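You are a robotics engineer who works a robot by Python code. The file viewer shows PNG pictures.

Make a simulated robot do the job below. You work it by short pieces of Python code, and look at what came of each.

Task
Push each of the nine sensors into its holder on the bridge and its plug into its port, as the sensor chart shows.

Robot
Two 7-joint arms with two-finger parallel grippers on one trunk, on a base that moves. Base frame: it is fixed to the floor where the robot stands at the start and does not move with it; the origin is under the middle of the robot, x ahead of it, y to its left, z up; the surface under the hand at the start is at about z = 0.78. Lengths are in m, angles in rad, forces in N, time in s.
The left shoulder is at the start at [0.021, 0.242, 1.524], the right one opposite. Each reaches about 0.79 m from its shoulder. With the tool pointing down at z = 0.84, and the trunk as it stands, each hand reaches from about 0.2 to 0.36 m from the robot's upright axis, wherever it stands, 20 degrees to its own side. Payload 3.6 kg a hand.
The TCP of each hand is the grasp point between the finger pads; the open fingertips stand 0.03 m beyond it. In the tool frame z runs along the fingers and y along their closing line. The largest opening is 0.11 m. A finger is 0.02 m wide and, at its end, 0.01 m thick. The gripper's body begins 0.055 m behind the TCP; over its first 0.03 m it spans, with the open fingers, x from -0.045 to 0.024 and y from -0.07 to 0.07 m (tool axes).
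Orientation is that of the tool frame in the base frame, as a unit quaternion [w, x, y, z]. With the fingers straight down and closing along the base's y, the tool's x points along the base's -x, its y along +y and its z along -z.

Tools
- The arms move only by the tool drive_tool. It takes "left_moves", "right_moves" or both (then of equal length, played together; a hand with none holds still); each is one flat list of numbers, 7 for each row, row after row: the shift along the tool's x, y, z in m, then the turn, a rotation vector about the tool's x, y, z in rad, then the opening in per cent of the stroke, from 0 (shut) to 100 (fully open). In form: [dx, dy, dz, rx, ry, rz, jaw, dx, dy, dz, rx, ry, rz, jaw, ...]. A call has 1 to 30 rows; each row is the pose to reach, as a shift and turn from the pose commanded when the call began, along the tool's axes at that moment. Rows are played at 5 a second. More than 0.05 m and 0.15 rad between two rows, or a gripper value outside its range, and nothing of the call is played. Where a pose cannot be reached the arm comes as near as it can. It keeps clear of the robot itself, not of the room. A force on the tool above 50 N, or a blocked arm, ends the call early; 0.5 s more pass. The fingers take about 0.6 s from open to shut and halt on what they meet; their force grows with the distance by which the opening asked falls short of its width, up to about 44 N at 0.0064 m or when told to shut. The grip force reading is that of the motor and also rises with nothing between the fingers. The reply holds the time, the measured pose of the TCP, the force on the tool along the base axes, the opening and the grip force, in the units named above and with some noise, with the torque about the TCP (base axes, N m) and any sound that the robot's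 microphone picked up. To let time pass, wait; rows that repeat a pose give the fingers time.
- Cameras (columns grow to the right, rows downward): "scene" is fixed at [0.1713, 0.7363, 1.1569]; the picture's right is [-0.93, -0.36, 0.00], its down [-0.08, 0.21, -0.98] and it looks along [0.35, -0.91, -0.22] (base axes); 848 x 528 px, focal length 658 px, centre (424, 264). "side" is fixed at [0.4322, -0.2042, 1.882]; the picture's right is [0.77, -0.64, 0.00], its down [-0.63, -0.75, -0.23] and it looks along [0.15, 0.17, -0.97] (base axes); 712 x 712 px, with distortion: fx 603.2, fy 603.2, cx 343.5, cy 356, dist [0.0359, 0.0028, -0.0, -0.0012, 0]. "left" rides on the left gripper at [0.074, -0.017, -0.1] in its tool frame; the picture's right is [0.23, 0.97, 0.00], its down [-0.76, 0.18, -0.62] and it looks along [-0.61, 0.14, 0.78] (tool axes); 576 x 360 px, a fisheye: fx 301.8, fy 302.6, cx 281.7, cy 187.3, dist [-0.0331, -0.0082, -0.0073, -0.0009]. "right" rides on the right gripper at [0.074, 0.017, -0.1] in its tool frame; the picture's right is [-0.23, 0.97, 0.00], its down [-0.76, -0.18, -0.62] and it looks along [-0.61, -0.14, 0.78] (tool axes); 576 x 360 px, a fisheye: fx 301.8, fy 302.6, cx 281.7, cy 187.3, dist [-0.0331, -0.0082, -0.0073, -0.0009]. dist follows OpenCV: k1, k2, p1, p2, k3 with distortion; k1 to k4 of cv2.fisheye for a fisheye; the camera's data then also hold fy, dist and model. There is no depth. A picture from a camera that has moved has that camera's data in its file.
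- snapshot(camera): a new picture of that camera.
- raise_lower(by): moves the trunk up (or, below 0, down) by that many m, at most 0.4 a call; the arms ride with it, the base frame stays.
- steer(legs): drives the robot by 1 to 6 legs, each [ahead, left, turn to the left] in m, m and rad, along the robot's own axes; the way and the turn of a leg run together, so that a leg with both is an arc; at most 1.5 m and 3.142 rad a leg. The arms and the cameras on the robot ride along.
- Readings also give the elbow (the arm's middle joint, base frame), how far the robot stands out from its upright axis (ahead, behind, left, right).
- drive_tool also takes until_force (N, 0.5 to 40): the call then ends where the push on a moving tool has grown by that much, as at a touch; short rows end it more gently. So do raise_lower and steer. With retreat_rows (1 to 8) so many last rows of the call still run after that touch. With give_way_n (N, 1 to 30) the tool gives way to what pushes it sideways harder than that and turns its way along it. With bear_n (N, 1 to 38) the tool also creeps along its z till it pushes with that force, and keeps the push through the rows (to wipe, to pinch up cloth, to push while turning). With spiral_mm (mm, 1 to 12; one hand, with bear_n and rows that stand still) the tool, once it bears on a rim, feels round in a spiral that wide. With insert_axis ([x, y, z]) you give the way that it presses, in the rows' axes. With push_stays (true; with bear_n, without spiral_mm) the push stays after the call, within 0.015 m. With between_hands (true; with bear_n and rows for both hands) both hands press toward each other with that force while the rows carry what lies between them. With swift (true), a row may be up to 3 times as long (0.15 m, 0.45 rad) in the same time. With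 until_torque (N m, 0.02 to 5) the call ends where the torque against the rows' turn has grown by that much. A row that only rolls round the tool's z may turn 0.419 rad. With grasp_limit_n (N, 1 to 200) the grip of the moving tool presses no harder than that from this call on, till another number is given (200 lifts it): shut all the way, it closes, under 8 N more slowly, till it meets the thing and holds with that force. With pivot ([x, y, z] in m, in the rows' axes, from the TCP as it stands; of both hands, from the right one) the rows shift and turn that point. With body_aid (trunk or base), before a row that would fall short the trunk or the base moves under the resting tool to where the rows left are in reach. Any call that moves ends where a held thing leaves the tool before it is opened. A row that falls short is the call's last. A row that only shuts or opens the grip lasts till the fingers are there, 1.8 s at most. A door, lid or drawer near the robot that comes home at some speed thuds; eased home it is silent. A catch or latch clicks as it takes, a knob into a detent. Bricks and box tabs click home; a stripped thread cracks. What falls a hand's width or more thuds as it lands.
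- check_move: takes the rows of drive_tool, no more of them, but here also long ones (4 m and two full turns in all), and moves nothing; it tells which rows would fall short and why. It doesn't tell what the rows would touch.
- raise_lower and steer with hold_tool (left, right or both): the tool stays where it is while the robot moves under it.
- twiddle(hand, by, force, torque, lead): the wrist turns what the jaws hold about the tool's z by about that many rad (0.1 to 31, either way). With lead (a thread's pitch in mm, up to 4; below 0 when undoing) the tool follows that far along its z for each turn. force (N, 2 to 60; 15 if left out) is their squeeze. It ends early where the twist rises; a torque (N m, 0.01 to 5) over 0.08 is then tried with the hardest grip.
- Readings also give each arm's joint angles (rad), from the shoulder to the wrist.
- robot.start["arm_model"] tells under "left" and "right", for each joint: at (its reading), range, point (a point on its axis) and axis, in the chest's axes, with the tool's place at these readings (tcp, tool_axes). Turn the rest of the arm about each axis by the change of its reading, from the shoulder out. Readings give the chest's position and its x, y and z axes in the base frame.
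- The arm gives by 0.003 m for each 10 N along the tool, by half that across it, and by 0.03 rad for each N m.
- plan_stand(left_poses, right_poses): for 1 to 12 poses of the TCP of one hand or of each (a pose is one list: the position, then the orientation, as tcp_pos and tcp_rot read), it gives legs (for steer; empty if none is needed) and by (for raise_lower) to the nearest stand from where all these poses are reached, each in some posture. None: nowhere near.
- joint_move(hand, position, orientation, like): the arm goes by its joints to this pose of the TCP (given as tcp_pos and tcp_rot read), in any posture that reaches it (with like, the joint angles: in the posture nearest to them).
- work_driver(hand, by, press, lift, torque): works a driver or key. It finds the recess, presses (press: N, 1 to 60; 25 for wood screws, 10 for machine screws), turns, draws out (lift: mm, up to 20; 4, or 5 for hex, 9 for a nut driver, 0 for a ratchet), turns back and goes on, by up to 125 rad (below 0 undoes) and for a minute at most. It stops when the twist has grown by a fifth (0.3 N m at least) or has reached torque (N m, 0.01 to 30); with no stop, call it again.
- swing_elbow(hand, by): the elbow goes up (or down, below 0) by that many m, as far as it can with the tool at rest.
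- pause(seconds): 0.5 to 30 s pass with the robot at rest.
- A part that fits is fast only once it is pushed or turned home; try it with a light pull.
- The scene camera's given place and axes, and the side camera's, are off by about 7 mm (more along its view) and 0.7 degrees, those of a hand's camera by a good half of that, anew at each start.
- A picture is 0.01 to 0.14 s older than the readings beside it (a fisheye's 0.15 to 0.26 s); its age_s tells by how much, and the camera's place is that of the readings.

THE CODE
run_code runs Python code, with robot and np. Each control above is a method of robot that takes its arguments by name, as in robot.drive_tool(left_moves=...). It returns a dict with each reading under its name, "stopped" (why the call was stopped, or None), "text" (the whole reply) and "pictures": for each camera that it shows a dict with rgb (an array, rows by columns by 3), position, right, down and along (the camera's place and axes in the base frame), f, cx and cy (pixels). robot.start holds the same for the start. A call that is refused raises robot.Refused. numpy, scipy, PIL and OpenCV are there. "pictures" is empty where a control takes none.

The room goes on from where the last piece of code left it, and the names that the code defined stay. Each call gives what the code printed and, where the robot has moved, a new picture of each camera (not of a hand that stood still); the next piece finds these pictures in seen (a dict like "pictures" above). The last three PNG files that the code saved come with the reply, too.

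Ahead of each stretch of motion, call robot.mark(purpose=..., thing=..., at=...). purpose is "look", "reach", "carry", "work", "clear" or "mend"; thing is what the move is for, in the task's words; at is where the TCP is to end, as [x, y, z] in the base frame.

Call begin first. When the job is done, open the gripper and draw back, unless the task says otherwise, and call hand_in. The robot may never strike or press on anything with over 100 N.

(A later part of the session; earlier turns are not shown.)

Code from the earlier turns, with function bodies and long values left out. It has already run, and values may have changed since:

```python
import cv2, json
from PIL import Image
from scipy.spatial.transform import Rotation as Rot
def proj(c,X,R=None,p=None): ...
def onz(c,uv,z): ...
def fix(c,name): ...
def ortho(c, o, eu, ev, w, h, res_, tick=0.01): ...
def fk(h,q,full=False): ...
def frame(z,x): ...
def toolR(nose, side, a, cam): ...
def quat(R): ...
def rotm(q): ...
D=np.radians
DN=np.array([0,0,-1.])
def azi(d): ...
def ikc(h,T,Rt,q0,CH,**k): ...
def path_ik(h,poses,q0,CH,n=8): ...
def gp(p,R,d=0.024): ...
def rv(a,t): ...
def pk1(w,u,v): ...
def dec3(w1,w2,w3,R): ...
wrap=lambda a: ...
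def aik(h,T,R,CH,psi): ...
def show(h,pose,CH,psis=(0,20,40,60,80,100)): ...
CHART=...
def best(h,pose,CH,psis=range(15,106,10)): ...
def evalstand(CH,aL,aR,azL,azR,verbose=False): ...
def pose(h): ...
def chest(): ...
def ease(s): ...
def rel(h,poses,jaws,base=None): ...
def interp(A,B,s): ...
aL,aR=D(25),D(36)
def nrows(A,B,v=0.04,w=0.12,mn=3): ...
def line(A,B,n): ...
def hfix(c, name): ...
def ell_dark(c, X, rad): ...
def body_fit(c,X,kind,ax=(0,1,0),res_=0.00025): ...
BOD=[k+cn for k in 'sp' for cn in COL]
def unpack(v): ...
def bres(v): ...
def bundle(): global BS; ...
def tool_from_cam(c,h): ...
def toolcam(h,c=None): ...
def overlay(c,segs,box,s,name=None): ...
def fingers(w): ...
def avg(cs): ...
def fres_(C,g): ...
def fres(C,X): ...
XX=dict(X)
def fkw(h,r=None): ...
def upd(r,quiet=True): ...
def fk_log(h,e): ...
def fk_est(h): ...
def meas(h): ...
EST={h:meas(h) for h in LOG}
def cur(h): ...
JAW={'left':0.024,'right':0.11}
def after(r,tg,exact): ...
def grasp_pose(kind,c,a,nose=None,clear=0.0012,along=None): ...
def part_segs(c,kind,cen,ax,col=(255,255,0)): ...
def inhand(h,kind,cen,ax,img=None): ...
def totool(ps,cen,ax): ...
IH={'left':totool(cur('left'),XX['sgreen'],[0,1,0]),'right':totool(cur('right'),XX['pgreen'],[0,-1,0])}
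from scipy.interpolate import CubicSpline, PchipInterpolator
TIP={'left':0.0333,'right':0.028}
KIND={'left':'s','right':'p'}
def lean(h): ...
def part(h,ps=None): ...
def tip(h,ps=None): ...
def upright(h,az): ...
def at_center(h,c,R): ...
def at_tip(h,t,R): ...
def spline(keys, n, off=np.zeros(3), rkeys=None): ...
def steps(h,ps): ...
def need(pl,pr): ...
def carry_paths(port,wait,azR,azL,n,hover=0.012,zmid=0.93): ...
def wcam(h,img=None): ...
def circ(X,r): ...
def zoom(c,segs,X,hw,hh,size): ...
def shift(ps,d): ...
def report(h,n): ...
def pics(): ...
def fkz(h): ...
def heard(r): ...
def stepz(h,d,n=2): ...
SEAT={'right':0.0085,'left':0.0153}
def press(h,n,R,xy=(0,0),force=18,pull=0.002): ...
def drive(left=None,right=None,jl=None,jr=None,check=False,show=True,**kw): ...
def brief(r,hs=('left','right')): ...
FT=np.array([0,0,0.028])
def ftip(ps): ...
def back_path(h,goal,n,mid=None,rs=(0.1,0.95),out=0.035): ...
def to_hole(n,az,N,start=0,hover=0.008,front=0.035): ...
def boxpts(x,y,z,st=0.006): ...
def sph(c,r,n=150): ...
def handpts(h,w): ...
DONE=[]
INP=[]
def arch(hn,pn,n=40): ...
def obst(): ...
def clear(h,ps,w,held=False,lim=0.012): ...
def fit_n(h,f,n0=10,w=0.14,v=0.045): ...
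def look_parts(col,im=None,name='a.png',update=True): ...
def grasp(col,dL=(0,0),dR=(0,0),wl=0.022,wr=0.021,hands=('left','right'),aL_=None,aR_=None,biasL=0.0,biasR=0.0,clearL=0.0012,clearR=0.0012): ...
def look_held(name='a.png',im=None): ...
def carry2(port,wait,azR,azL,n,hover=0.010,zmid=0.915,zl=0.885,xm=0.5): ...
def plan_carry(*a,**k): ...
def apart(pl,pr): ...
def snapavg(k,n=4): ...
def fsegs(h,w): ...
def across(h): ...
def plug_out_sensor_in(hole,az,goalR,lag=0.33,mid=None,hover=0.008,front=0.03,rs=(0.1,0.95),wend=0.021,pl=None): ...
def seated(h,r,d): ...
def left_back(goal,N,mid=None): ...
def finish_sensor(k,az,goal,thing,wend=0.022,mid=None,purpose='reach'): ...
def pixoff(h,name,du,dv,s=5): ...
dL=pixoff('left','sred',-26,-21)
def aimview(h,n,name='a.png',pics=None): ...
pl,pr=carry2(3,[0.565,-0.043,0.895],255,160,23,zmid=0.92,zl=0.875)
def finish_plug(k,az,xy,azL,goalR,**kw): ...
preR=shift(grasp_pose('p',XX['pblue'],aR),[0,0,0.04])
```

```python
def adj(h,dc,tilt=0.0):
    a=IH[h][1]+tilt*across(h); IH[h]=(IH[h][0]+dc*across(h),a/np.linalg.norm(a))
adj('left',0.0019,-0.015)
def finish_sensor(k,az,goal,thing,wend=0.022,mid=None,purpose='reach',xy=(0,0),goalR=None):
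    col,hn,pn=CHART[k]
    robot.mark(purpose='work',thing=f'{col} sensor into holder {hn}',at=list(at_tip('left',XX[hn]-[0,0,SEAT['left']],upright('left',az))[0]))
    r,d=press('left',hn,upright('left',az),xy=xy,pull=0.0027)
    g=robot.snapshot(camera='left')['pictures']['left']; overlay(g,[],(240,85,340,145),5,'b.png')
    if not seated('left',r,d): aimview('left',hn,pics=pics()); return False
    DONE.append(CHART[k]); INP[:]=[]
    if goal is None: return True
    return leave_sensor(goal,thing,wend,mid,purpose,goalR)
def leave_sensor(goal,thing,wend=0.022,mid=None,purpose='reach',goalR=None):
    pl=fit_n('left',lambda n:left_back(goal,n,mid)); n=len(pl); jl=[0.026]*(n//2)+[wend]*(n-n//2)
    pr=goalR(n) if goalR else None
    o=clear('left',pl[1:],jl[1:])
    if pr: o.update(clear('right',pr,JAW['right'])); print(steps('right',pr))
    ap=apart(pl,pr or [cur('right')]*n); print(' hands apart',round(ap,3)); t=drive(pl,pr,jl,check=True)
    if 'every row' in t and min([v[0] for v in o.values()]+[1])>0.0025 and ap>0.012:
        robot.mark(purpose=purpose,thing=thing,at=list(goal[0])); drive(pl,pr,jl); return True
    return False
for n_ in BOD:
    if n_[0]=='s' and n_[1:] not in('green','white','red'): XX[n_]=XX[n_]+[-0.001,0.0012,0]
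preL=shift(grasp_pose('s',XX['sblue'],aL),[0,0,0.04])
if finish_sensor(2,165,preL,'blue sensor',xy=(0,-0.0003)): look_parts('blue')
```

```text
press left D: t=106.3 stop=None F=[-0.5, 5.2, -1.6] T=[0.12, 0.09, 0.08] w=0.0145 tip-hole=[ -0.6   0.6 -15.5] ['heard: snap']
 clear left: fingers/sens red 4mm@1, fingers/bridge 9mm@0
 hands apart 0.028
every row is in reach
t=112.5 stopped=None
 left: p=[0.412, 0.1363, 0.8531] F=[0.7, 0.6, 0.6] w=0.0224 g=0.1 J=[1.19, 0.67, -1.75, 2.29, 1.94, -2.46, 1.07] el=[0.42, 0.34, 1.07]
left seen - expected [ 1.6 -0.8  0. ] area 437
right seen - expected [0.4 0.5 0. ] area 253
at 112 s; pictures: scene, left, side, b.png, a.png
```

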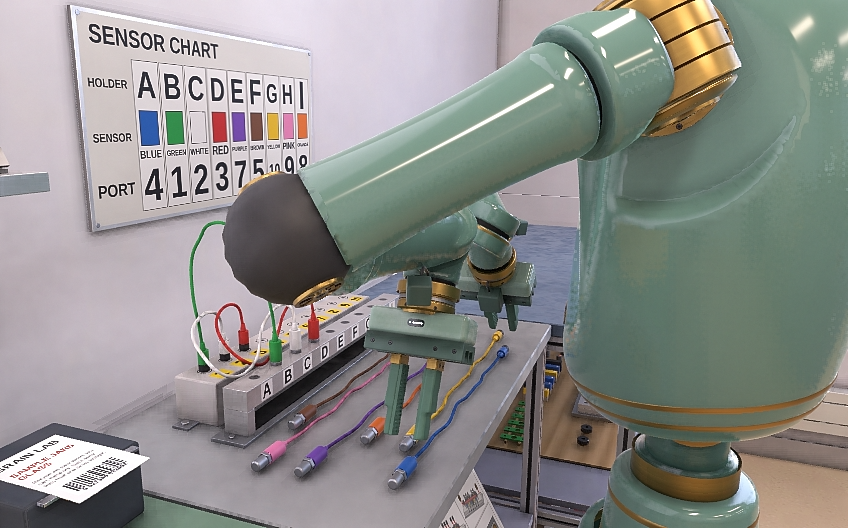

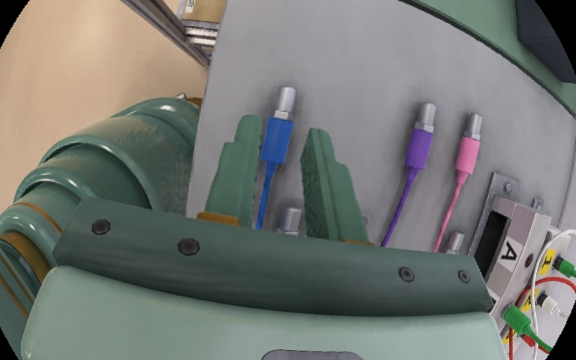

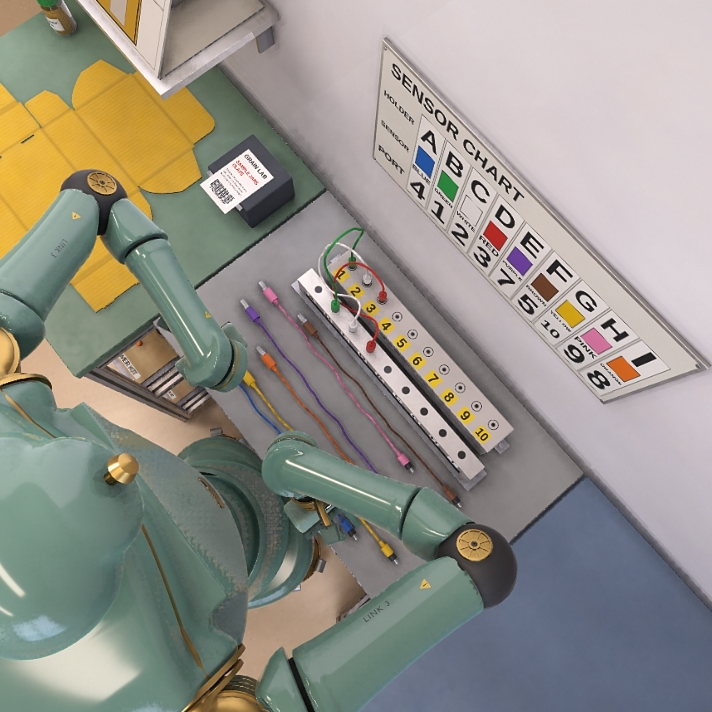

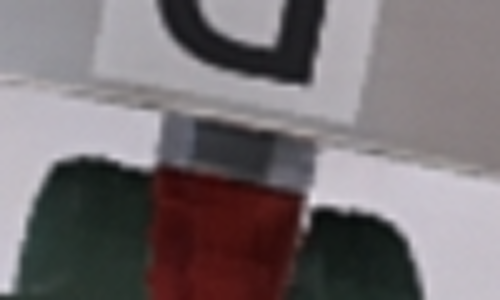

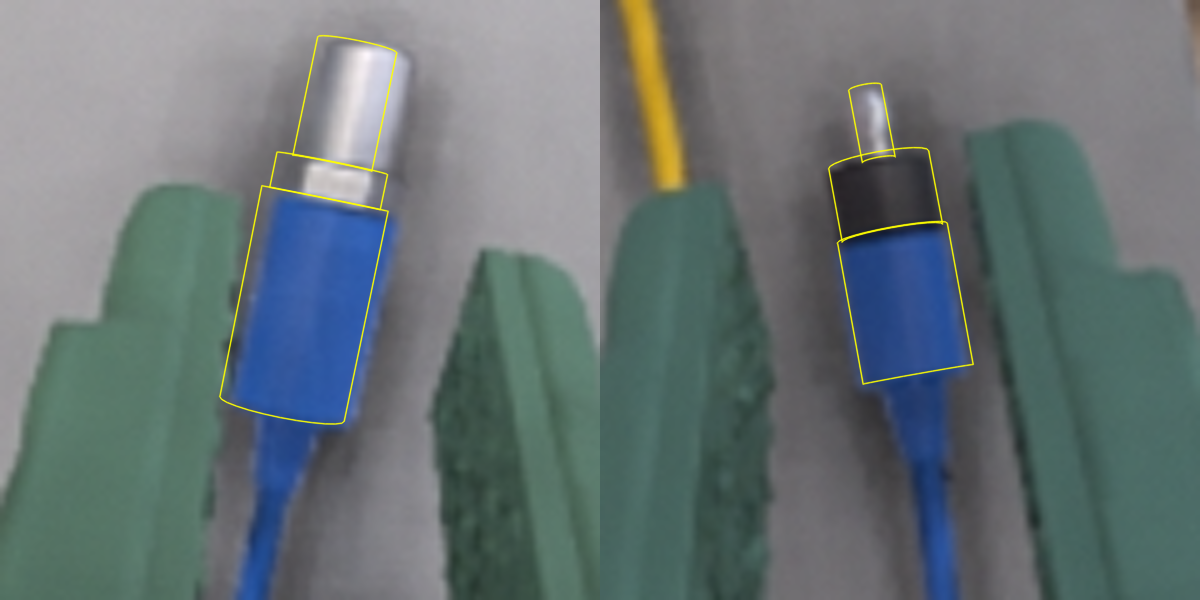

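```python
EX={'left':0.0235,'right':0.019}
def carry3(port,wait,azR,azL,n,hover=0.010,zR=0.905,via=None,share=0.5):
    g={h:cur(h) for h in IH}; end={'left':upright('left',azL),'right':upright('right',azR)}
    e0={h:part(h)[0]-EX[h]*part(h)[1] for h in IH}
    eR=XX[port]+[0,0,hover+TIP['right']+EX['right']]; eL=np.array(wait,float)+[0,0,EX['left']]
    u=e0['left']-e0['right']; Lc=np.linalg.norm(u); u/=Lc
    dx=np.array([1.,0,0])
    k1R=e0['right']+u*0.012*(1-share)*2+[0,0,0.034]; k1L=e0['left']-u*0.012*share*2+[0,0,0.036]
    k2R=e0['right']+u*0.04*(1-share)*2+[0,0,0.078]+dx*(eR[0]-e0['right'][0])*0.1; k2L=e0['left']-u*0.04*share*2+[0,0,0.082]+dx*(eL[0]-e0['left'][0])*0.2
    k3R=k2R+(eR-k2R)*[0.62,0.5,0] if via is None else np.array([via[0],via[1],0.]); k3R[2]=zR+EX['right']
    k4R=k3R+(eR-k3R)*[0.9,0.7,0]; k4R[2]=eR[2]+0.018
    k3L=k2L+(eL-k2L)*[0.7,0.6,0]; k3L[2]=eL[2]-0.005
    keys={'right':[(0,e0['right']),(0.17,k1R),(0.36,k2R),(0.66,k3R),(0.85,k4R),(1,eR)],'left':[(0,e0['left']),(0.17,k1L),(0.36,k2L),(0.66,k3L),(1,eL)]}
    th=PchipInterpolator([0,0.03,0.17,0.36,0.66,1],[0,0.01,0.29,0.68,0.99,1]); yw=PchipInterpolator([0,0.25,0.9,1],[0,0,0.97,1])
    out={}
    for h in IH:
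        R0=g[h][1]; a0=R0@IH[h][1]; w=np.cross(a0,DN); w=w/np.linalg.norm(w)*np.arccos(a0@DN)
        Rp=Rot.from_rotvec(w).as_matrix()@R0; y=Rot.from_matrix(end[h]@Rp.T).as_rotvec()
        f=PchipInterpolator([k[0] for k in keys[h]],np.array([k[1] for k in keys[h]])); off=IH[h][0]-EX[h]*IH[h][1]; ps=[]
        for v in np.linspace(0,1,n+1)[1:]:
            s=0.6*v+0.4*ease(v); R=(Rot.from_rotvec(y*yw(s))*Rot.from_rotvec(w*th(s))).as_matrix()@R0; ps.append((f(s)-R@off,R))
        out[h]=ps
    return out['left'],out['right']
def plan_carry(*a,fn=None,**k):
    for n in range(16,31):
        pl,pr=(fn or carry3)(*a,n,**k)
        if max(steps('left',pl)[1],steps('right',pr)[1])<0.142 and max(steps('left',pl)[0],steps('right',pr)[0])<0.044: break
    print('rows',n,'cable need',need([cur('left')],[cur('right')]).round(3),need(pl,pr).max().round(3))
    tb=[]
    for x,y in list(zip(pl,pr))[1::2]:
        (c1,a1),(c2,a2)=part('left',x),part('right',y); tb.append(f"{np.degrees(np.arcsin(np.clip(-a2[2],-1,1))):.0f}:{np.linalg.norm(c1-EX['left']*a1-c2+EX['right']*a2)/0.35:.2f}")
    print(' pitch:chord',' '.join(tb))
    o={**clear('left',pl[2:],0.014,True),**clear('right',pr[2:],0.014,True)}
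    ap=apart(pl,pr); print(' hands apart',round(ap,3))
    t=drive(pl,pr,check=True)
    return pl,pr,('every row' in t and min([v[0] for v in o.values()]+[1])>0.003 and ap>0.012)
r=grasp('blue',(0.0016,-0.0008),(0.0004,0.0005),wl=0.023,clearR=0.0004,clearL=0.0008)
look_held()
adj('right',0.0012); adj('left',0.0008)
pl,pr,ok=plan_carry(4,[0.572,0.06,0.895],262,160,share=0.35)
```

```text
t=114.5 stopped=None
 left: p=[0.4128, 0.1352, 0.8132] F=[0.0, 0.3, 0.7] w=0.0146 g=43.8 J=[1.04, 0.67, -1.7, 2.19, 1.77, -2.42, 0.96] el=[0.4, 0.34, 1.04]
 right: p=[0.4053, -0.2345, 0.8125] F=[0.0, -0.4, -0.3] w=0.0123 g=44.7 J=[1.46, 0.22, -2.2, 2.02, 1.96, -2.07, 1.1] el=[0.49, -0.36, 1.11]
rows 28 cable need [0.349] 0.347
 pitch:chord 2:0.98 13:0.96 27:0.93 42:0.87 57:0.79 68:0.72 79:0.65 86:0.58 89:0.54 90:0.52 90:0.51 90:0.49 90:0.47 90:0.47
 clear left: all free
 clear right: part/box 10mm@25, part/table 10mm@0
 hands apart 0.064
every row is in reach
at 115 s; pictures: scene, right, left, side, a.png
```

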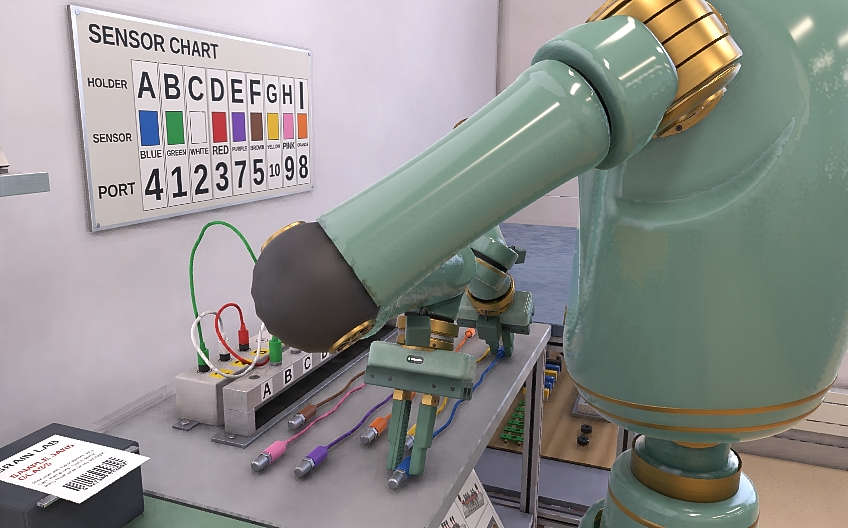

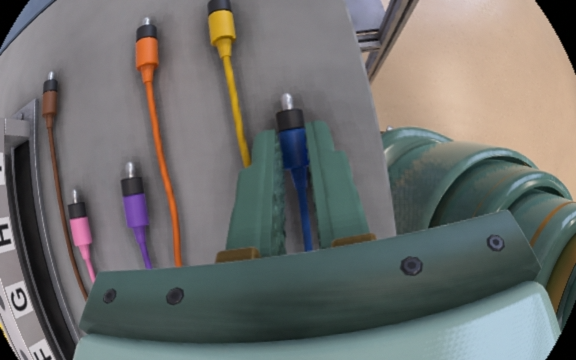

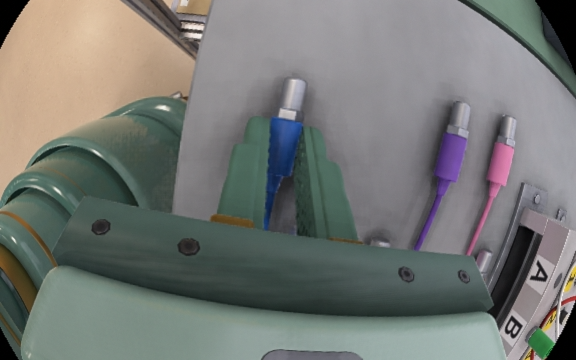

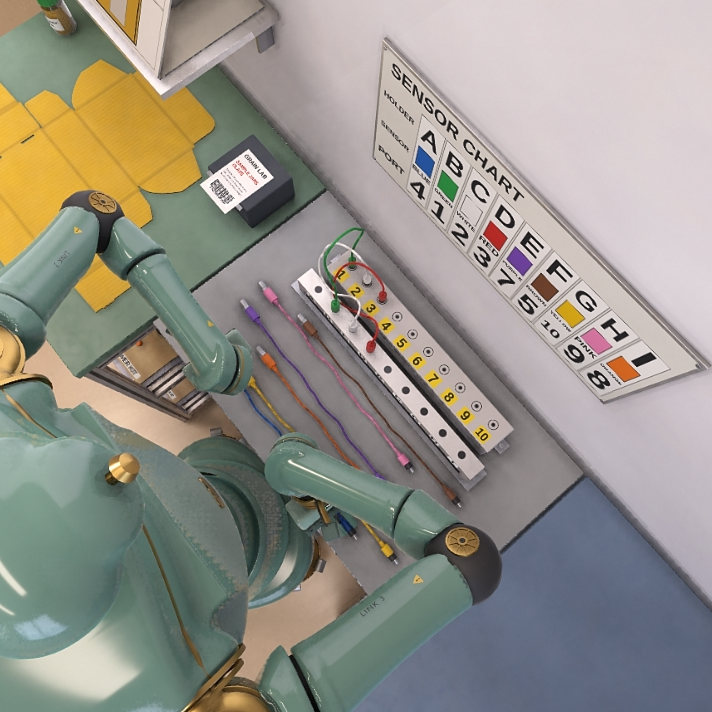

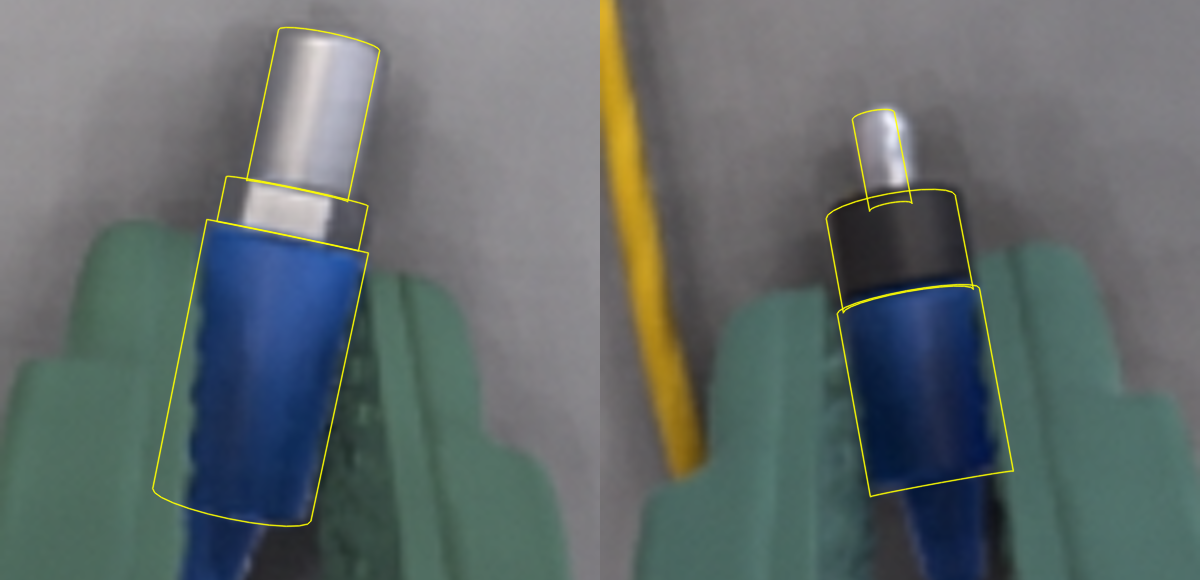

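```python
robot.mark(purpose='carry',thing='blue plug to port 4',at=list(pr[-1][0]))
r=drive(pl,pr); aimview('right',4,pics=pics())
```

```text
t=120.6 stopped=None
 left: p=[0.5503, 0.0678, 0.9049] F=[0.6, -0.2, 0.1] w=0.0145 g=43.6 J=[-0.12, 0.37, -0.39, 2.33, 0.23, -0.96, 0.55] el=[0.15, 0.27, 0.91]
 right: p=[0.7029, -0.052, 0.8904] F=[-0.1, -0.4, -0.3] w=0.0122 g=43.7 J=[1.19, 0.33, -1.34, 1.14, 2.13, -0.88, -0.81] el=[0.46, -0.39, 1.06]
tip - hole [-0.3 -0.2 10.2] axis [-3.e-04 -4.e-04 -1.e+00]
at 123 s; pictures: scene, right, left, side, a.png
```

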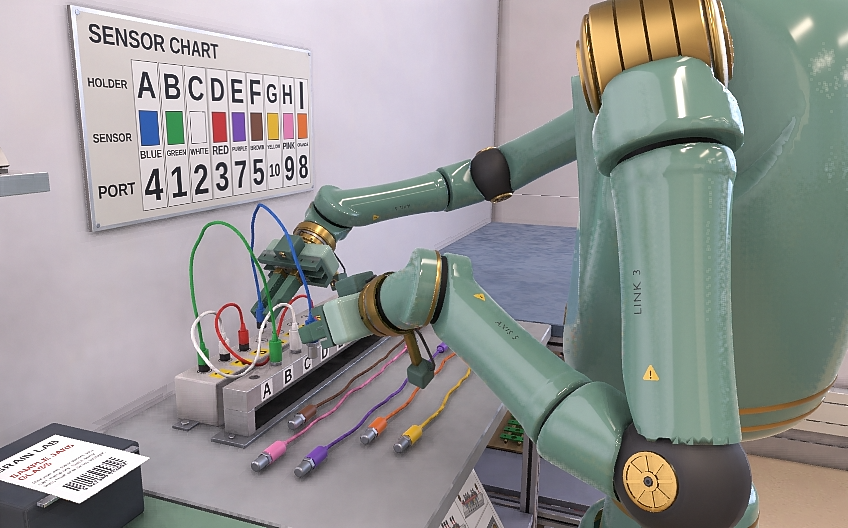

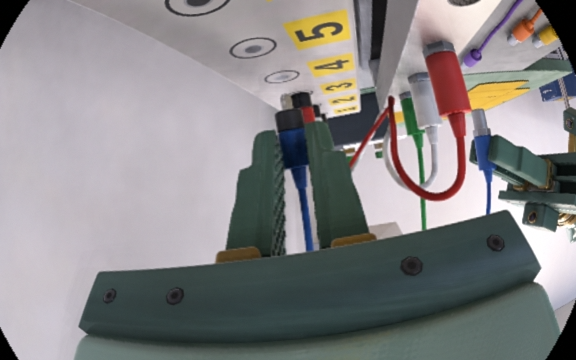

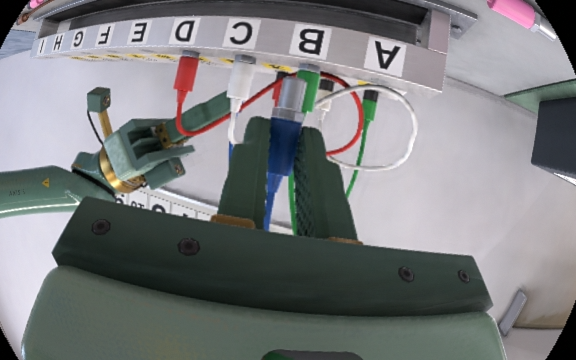

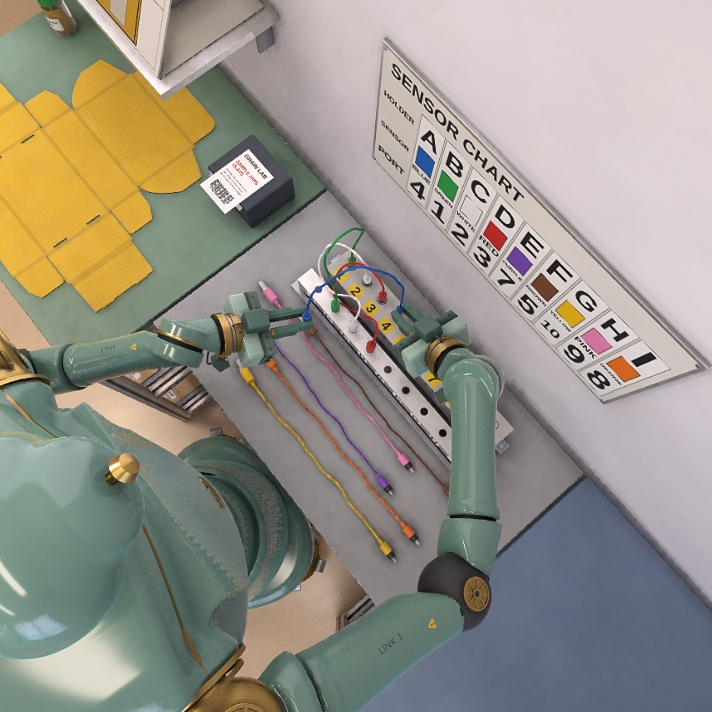

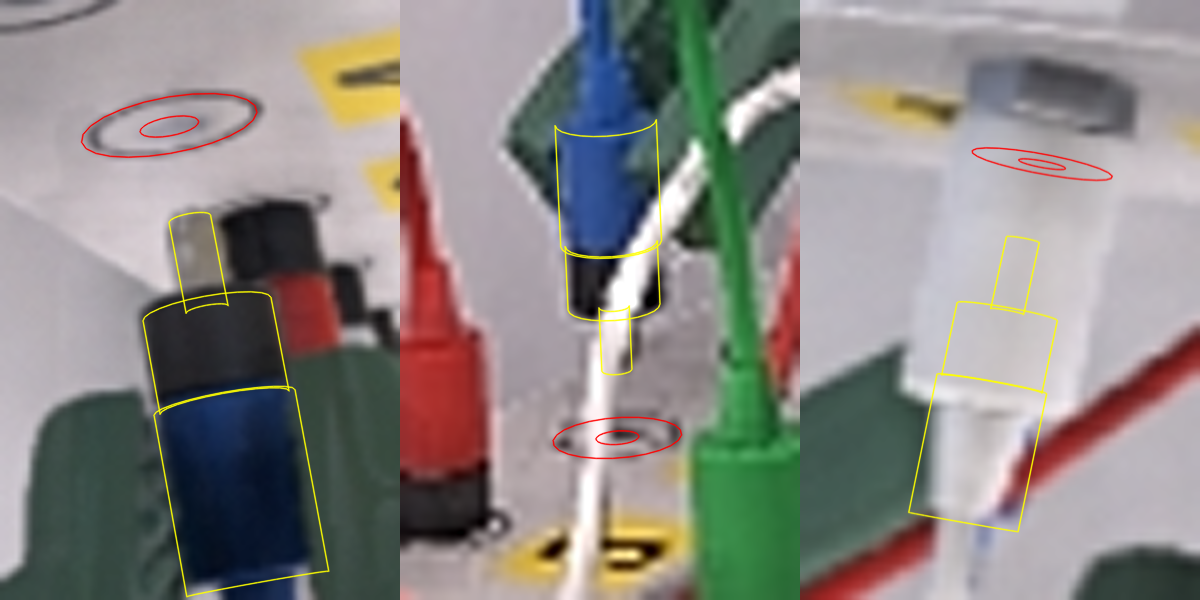

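```python
aB=D(32.5)
gB=grasp_pose('p',XX['pbrown'],aB,along=0.003,clear=0.0005); INP[:]=['blue','brown']; clear('right',[gB],0.021)
preR=shift(gB,[0,0,0.035])
finish_plug(3,262,(-0.0002,0.0),170,preR,lag=0.25,mid=[0.66,-0.24,0.915])
```

```text
clear right: fingers/table 0mm@0, body/bridge 5mm@0, fingers/bridge 10mm@0
press right 4: t=125.8 stop=None F=[-2.5, -0.6, -2.0] T=[-0.02, 0.12, 0.05] w=0.0122 tip-hole=[-1.7 -1.2 -9.1] ['heard: snap']
rows 19 (np.float64(0.006863896534777293), np.float64(0.018246357592320257))
 clear left: part/bridge 8mm@18
 clear right: fingers/bridge -0mm@15
 hands apart 0.134
every row is in reach
at 126 s; pictures: scene, right, side, b.png
```

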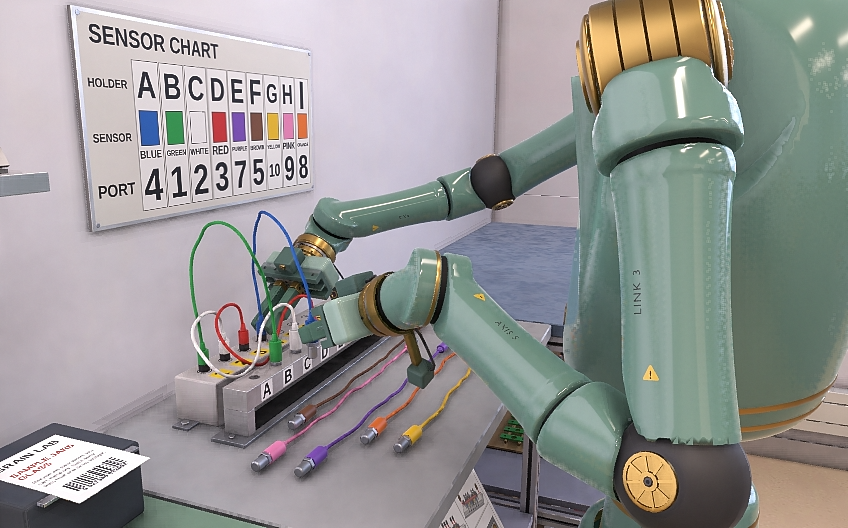

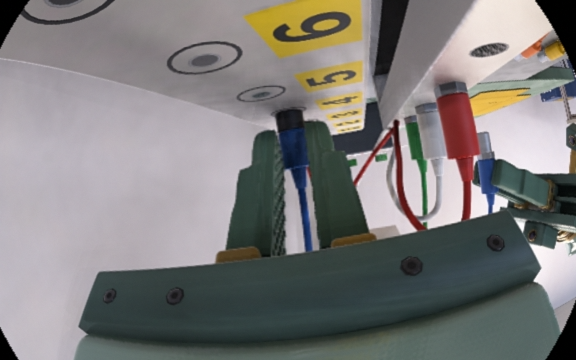

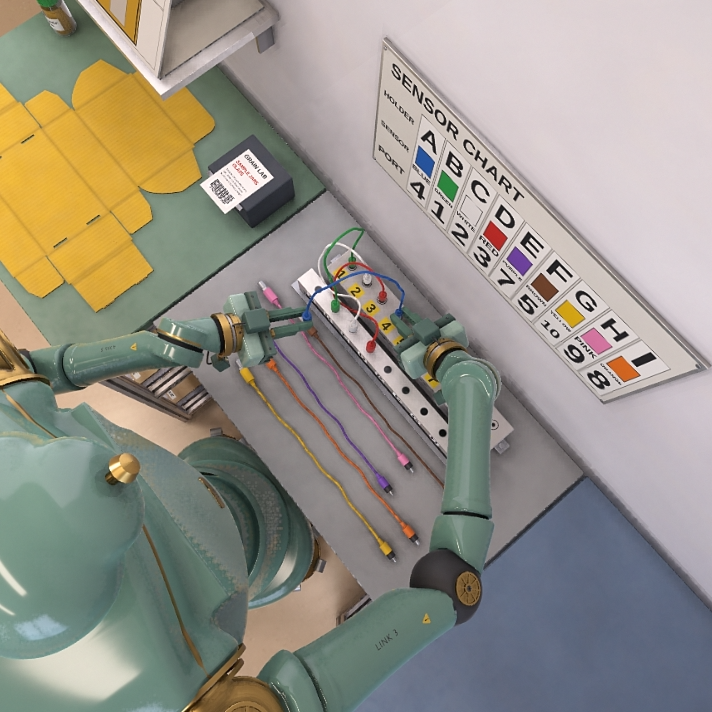

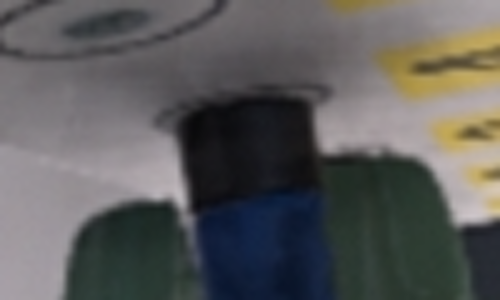

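```python
def back_path(h,goal,n,mid=None,rs=(0.1,0.95),out=0.035):
    A=cur(h); a=ftip(A); g=ftip(goal); k1=a-out*A[1][:,2]+[0,0,0.006]
    if mid is None: mid=(k1+g)/2; mid[2]=max(k1[2],g[2])+0.03
    ks=[(0.55,np.array(mid,float))] if np.isscalar(mid[0]) else [(s,np.array(p,float)) for s,p in mid]
    return spline([(0,a),(0.16,k1)]+ks+[(1,g)],n,FT,[(0,A[1]),(rs[0],A[1]),(rs[1],goal[1]),(1,goal[1])])
pl,pr,jr,ok=plug_out_sensor_in('A',170,preR,lag=0.25,mid=[(0.5,[0.655,-0.22,0.91]),(0.8,[0.585,-0.305,0.872])])
if ok:
    robot.mark(purpose='carry',thing='blue sensor to holder A',at=list(pl[-1][0]))
    r=drive(pl,pr,0,jr); aimview('left','A',pics=pics())
```

```text
rows 19 (np.float64(0.006863896534777293), np.float64(0.018246357592320257))
 clear left: part/bridge 8mm@18
 clear right: fingers/bridge 10mm@17
 hands apart 0.134
every row is in reach
t=130.4 stopped=None
 left: p=[0.6071, 0.104, 0.8934] F=[-0.1, 0.4, 0.0] w=0.0145 g=44.1 J=[-0.01, 0.28, -0.31, 2.16, 0.18, -0.97, 0.59] el=[0.18, 0.25, 0.9]
 right: p=[0.5793, -0.3096, 0.8497] F=[0.3, 0.2, -1.0] w=0.0212 g=0.0 J=[1.66, 0.45, -2.15, 1.7, 1.88, -1.86, 0.37] el=[0.48, -0.43, 1.17]
tip - hole [-0.2 -0.3  8.1] axis [ 3.e-04 -6.e-04 -1.e+00]
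at 130 s; pictures: scene, right, left, side, a.png
```

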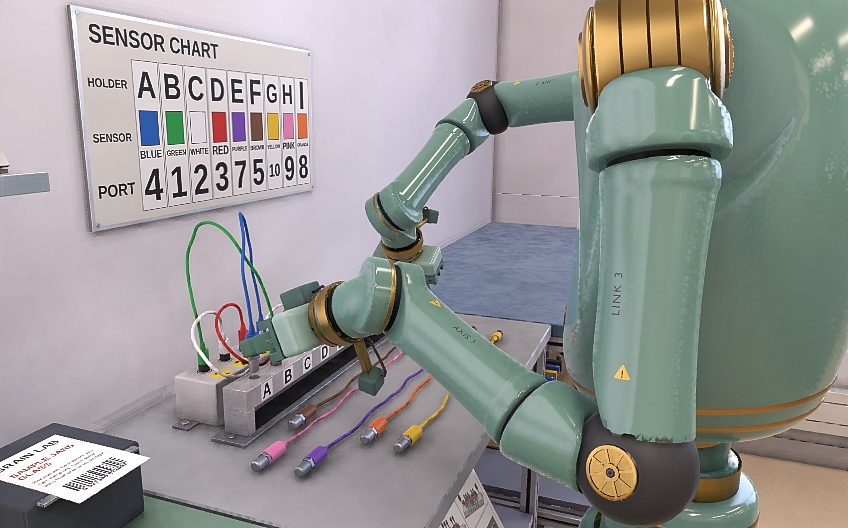

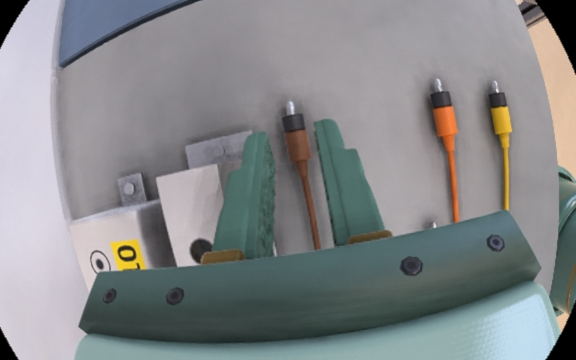

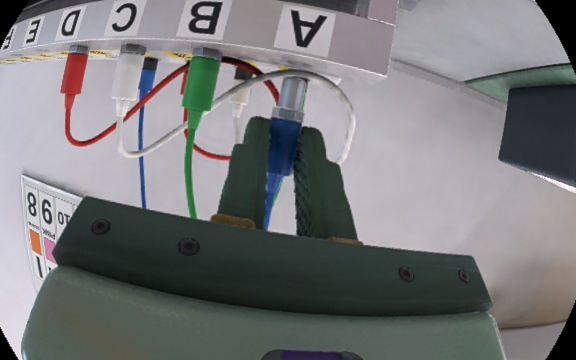

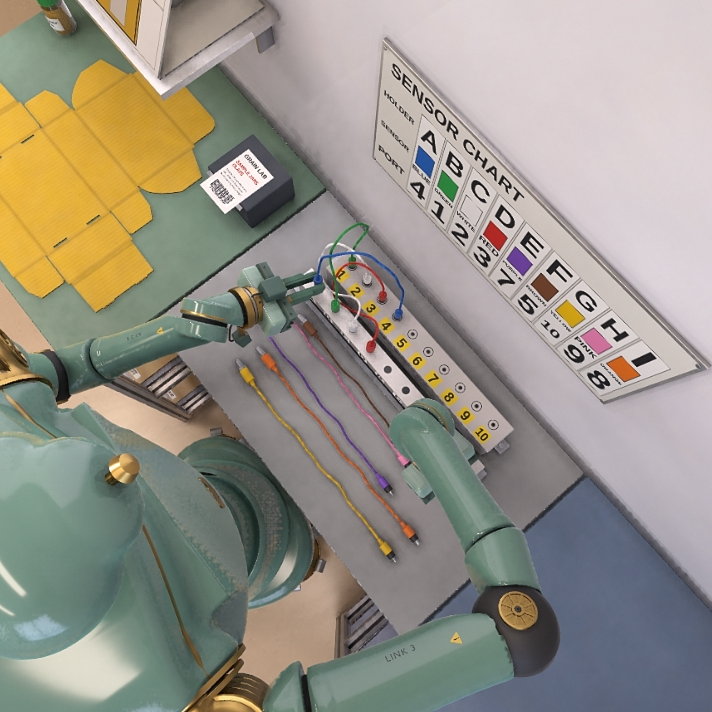

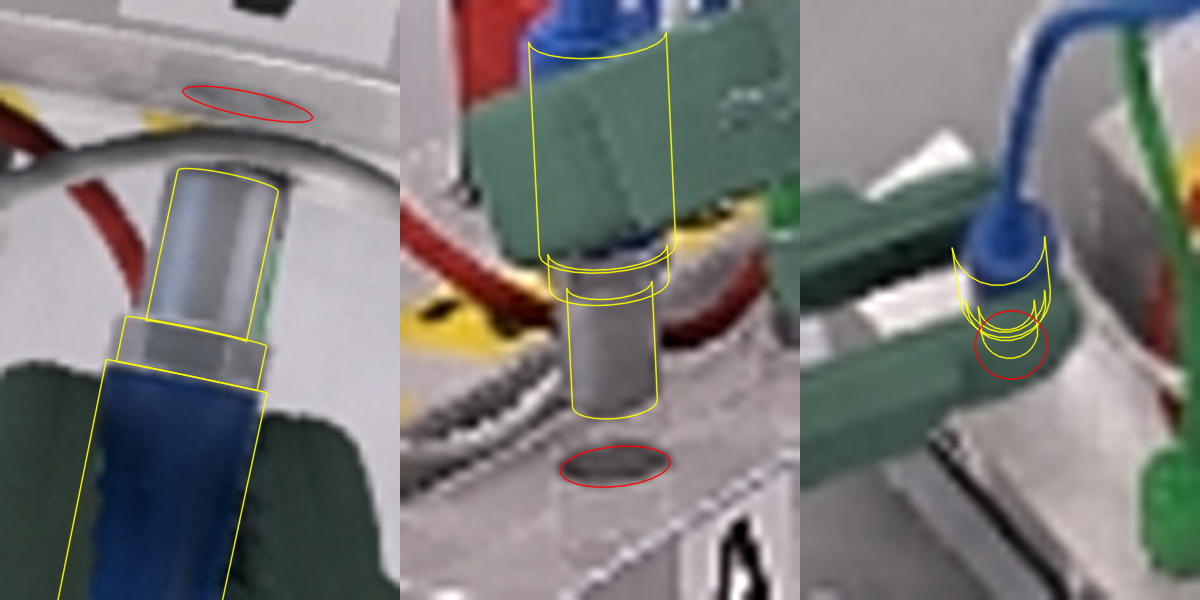

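```python
print(finish_sensor(3,170,None,None))
c=wcam('right',robot.snapshot(camera='right')['pictures']['right']); X=XX['pbrown']; o=body_fit(c,X,'p'); print((o[3]-X)*1000,o[1])
Image.fromarray(zoom(c,part_segs(c,'p',X,[0,-1,0]),X,60,60,600)).save('a.png')
INP[:]=['brown']
for y in(-0.05,-0.07,-0.09):
    g=grasp_pose('s',np.array([0.580,y,XX['sbrown'][2]]),aL); print(y); clear('left',[g],0.021,lim=0.03); print(best('left',g,chest()))
```

```text
press left A: t=133.4 stop=None F=[-2.9, 2.0, 0.0] T=[0.07, 0.09, 0.01] w=0.0145 tip-hole=[ -0.9  -0.6 -15.2] ['heard: snap']
True
[ 0.30889587 -1.2876469   0.        ] 228.6875
-0.05
 clear left: fingers/table 1mm@0, fingers/bridge 9mm@0, body/sens red 11mm@0, body/bridge 13mm@0, body/arch red 18mm@0, fingers/sens red 23mm@0
(np.float64(0.32596418145088274), 75, array([ 1.21975497, -0.07546582, -1.6097084 ,  1.11929155,  1.79023505,
       -2.23178775,  0.47528286]), np.int64(9))
-0.07
 clear left: fingers/table 1mm@0, fingers/bridge 9mm@0, body/bridge 13mm@0
(np.float64(0.2524955642250762), 75, array([ 1.22390459, -0.14893444, -1.61899134,  1.02779155,  1.78411512,
       -2.20855072,  0.44781458]), np.int64(9))
-0.09
 clear left: fingers/table 1mm@0, fingers/bridge 9mm@0, body/bridge 13mm@0
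(np.float64(0.1730842157555213), 75, array([ 1.22648111, -0.22834578, -1.6277027 ,  0.92133316,  1.77307204,
       -2.17972599,  0.40870446]), np.int64(8))
at 133 s; pictures: scene, left, side, b.png, a.png
```

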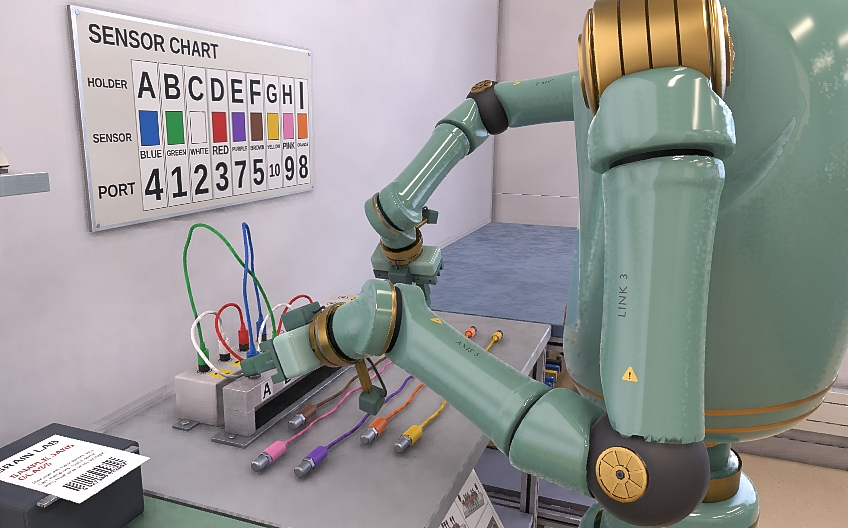

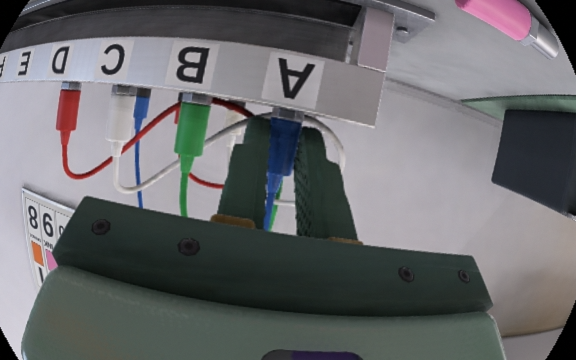

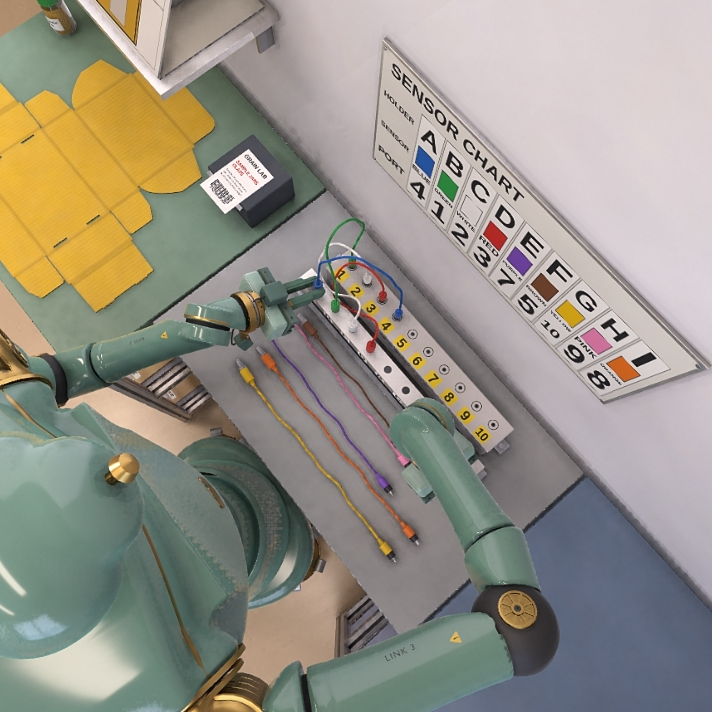

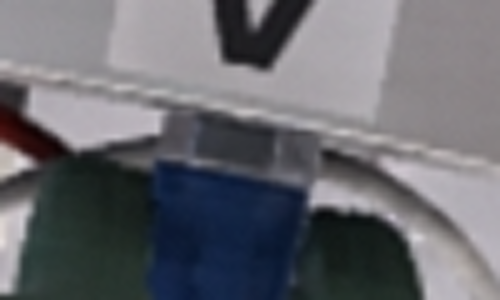

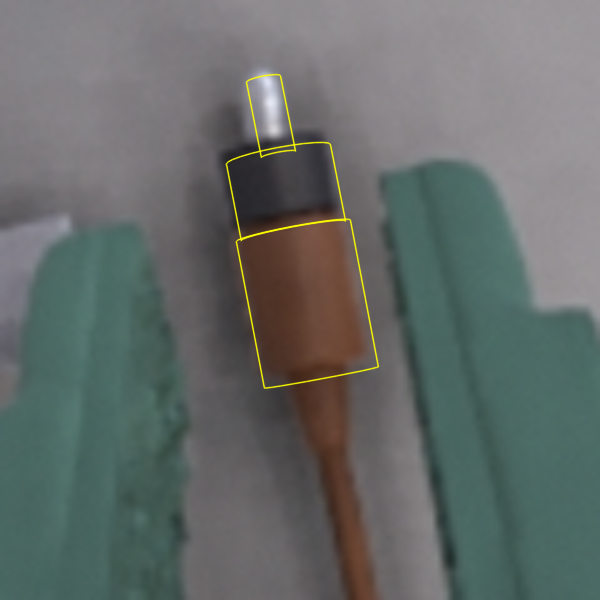

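```python
robot.mark(purpose='work',thing='blue sensor, light pull',at=list(cur('left')[0]))
stepz('left',[-0.0004,0.0003,0.0016]); EST['left']=meas('left')
XX['pbrown']=XX['pbrown']+[0.0004,-0.0013,0]
g=grasp_pose('p',XX['pbrown'],aB,along=0.003,clear=0.0005)
robot.mark(purpose='reach',thing='brown plug',at=list(g[0]))
r=drive(None,line(cur('right'),g,5)+[g],None,[0.021]*5+[0])
c,a=totool(cur('right'),XX['pbrown'],[0,-1,0]); c[1]=0; a[1]=0; IH['right']=(c,a/np.linalg.norm(a))
Image.fromarray(inhand('right','p',*IH['right'],robot.snapshot(camera='right')['pictures']['right'])[60:640]).save('a.png')
sB=np.array([0.581,XX['sbrown'][1]-0.135,XX['sbrown'][2]]); preL=shift(grasp_pose('s',sB,aL),[0,0,0.035])
def left_back(goal,N,mid=None):
    A=cur('left'); a=ftip(A); g=ftip(goal); k1=a-0.04*A[1][:,2]+[0,0,0.006]
    if mid is None: mid=k1+(g-k1)*0.65; mid[0]=min(mid[0],0.545); mid[2]=0.868
    ks=[(0.62,np.array(mid,float))] if np.isscalar(mid[0]) else [(s,np.array(p,float)) for s,p in mid]
    return [A]+spline([(0,a),(0.2,k1)]+ks+[(1,g)],N,FT,[(0,A[1]),(0.12,A[1]),(0.92,goal[1]),(1,goal[1])])
pl=fit_n('left',lambda n:left_back(preL,n,[(0.5,[0.545,0.03,0.868]),(0.8,[0.555,-0.06,0.845])])); n=len(pl); jl=[0.026]*(n//2)+[0.021]*(n-n//2)
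A=cur('right'); m=int(n*0.7)
pr=spline([(0,A[0]),(0.25,A[0]+[0.001,-0.014,0.016]),(1,A[0]+[0.004,-0.137,0.025])],m,np.zeros(3),[(0,A[1]),(1,A[1])]); pr+=[pr[-1]]*(n-m)
clear('left',pl[1:],jl[1:]); clear('right',pr,0.014,True); print(apart(pl,pr),n); t=drive(pl,pr,jl,0,check=True)
```

```text
F [-2.7, -0.2, -2.9] z 0.8692 0.8704 []
t=135.8 stopped=None
 right: p=[0.5789, -0.3117, 0.8132] F=[1.1, -0.9, 1.8] w=0.0125 g=44.1 J=[1.57, 0.43, -2.15, 1.61, 1.8, -1.81, 0.33] el=[0.49, -0.42, 1.15]
 clear left: fingers/sens blue 3mm@1, fingers/bridge 8mm@22, fingers/arch blue 12mm@1
 clear right: part/table 2mm@0, fingers/table 4mm@0, body/bridge 8mm@0, fingers/bridge 11mm@6
0.07446034293938703 24
every row is in reach
at 136 s; pictures: scene, right, side, a.png
```

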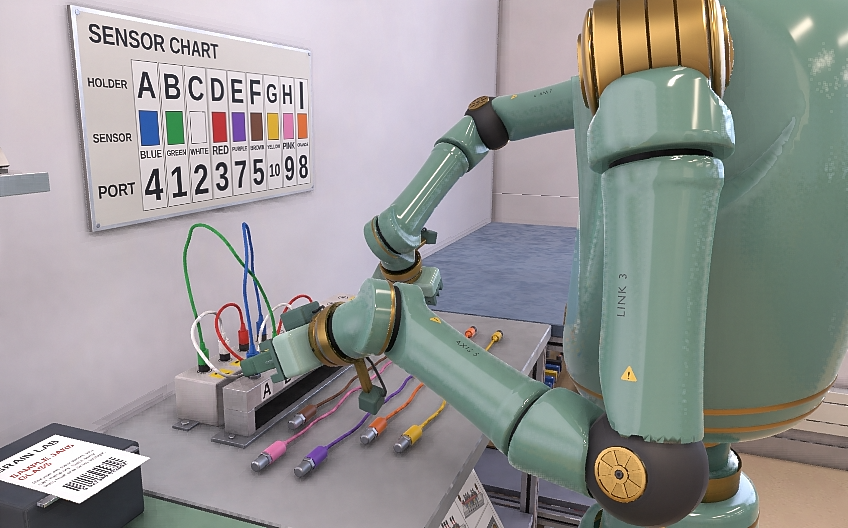

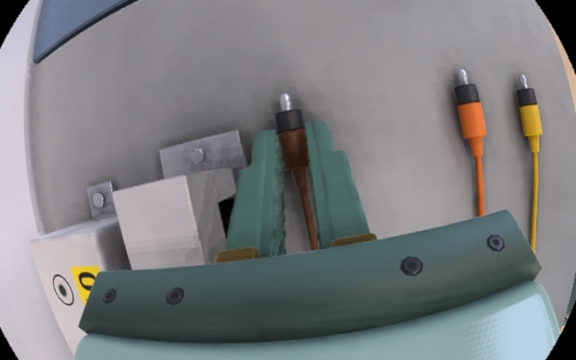

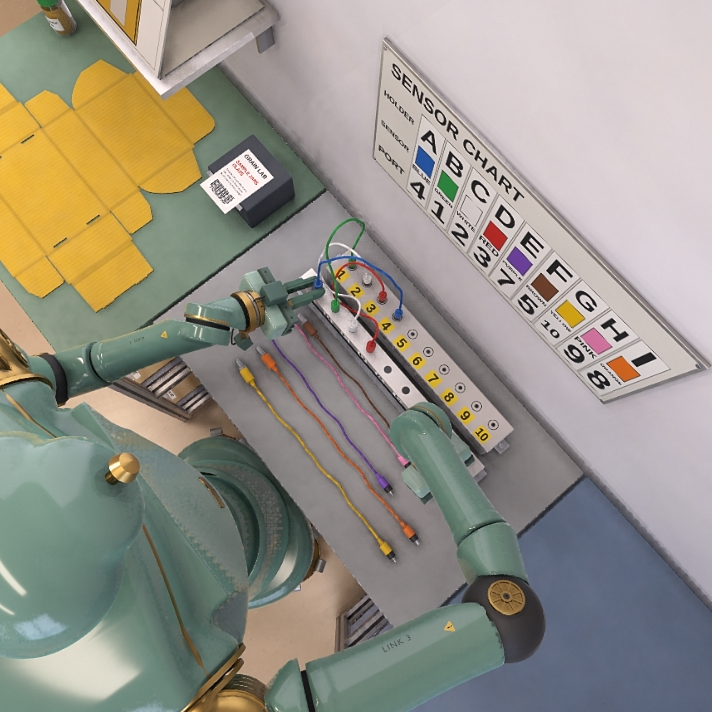

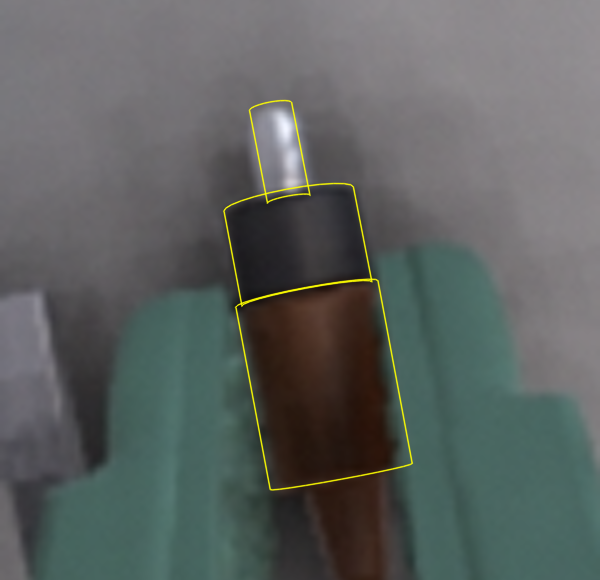

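```python
robot.mark(purpose='reach',thing='brown sensor',at=list(preL[0]))
r=drive(pl,pr,jl,0)
XX['sbrown']=sB.copy()
im=robot.snapshot(camera='left')['pictures']['left']; c=wcam('left',im)
Image.fromarray(np.hstack([zoom(c,part_segs(c,'s',sB,[0,1,0]),sB,60,60,600),ortho(c,sB,[1,0,0],[0,-1,0],0.12,0.12,0.0002)])).save('a.png')
```

```text
!! left off its aim by [ 2.4 -0.2  3.7]
t=143.3 stopped=None
 left: p=[0.5826, -0.0753, 0.8527] F=[0.7, -1.0, 0.1] w=0.0213 g=0.0 J=[1.3, -0.1, -1.6, 1.16, 1.93, -2.33, 0.58] el=[0.48, 0.11, 1.08]
 right: p=[0.5845, -0.4485, 0.8388] F=[0.3, 0.8, -0.3] w=0.0125 g=43.5 J=[1.64, 0.8, -2.15, 1.7, 1.64, -1.74, 0.05] el=[0.43, -0.52, 1.17]
at 143 s; pictures: scene, right, left, side, a.png
```

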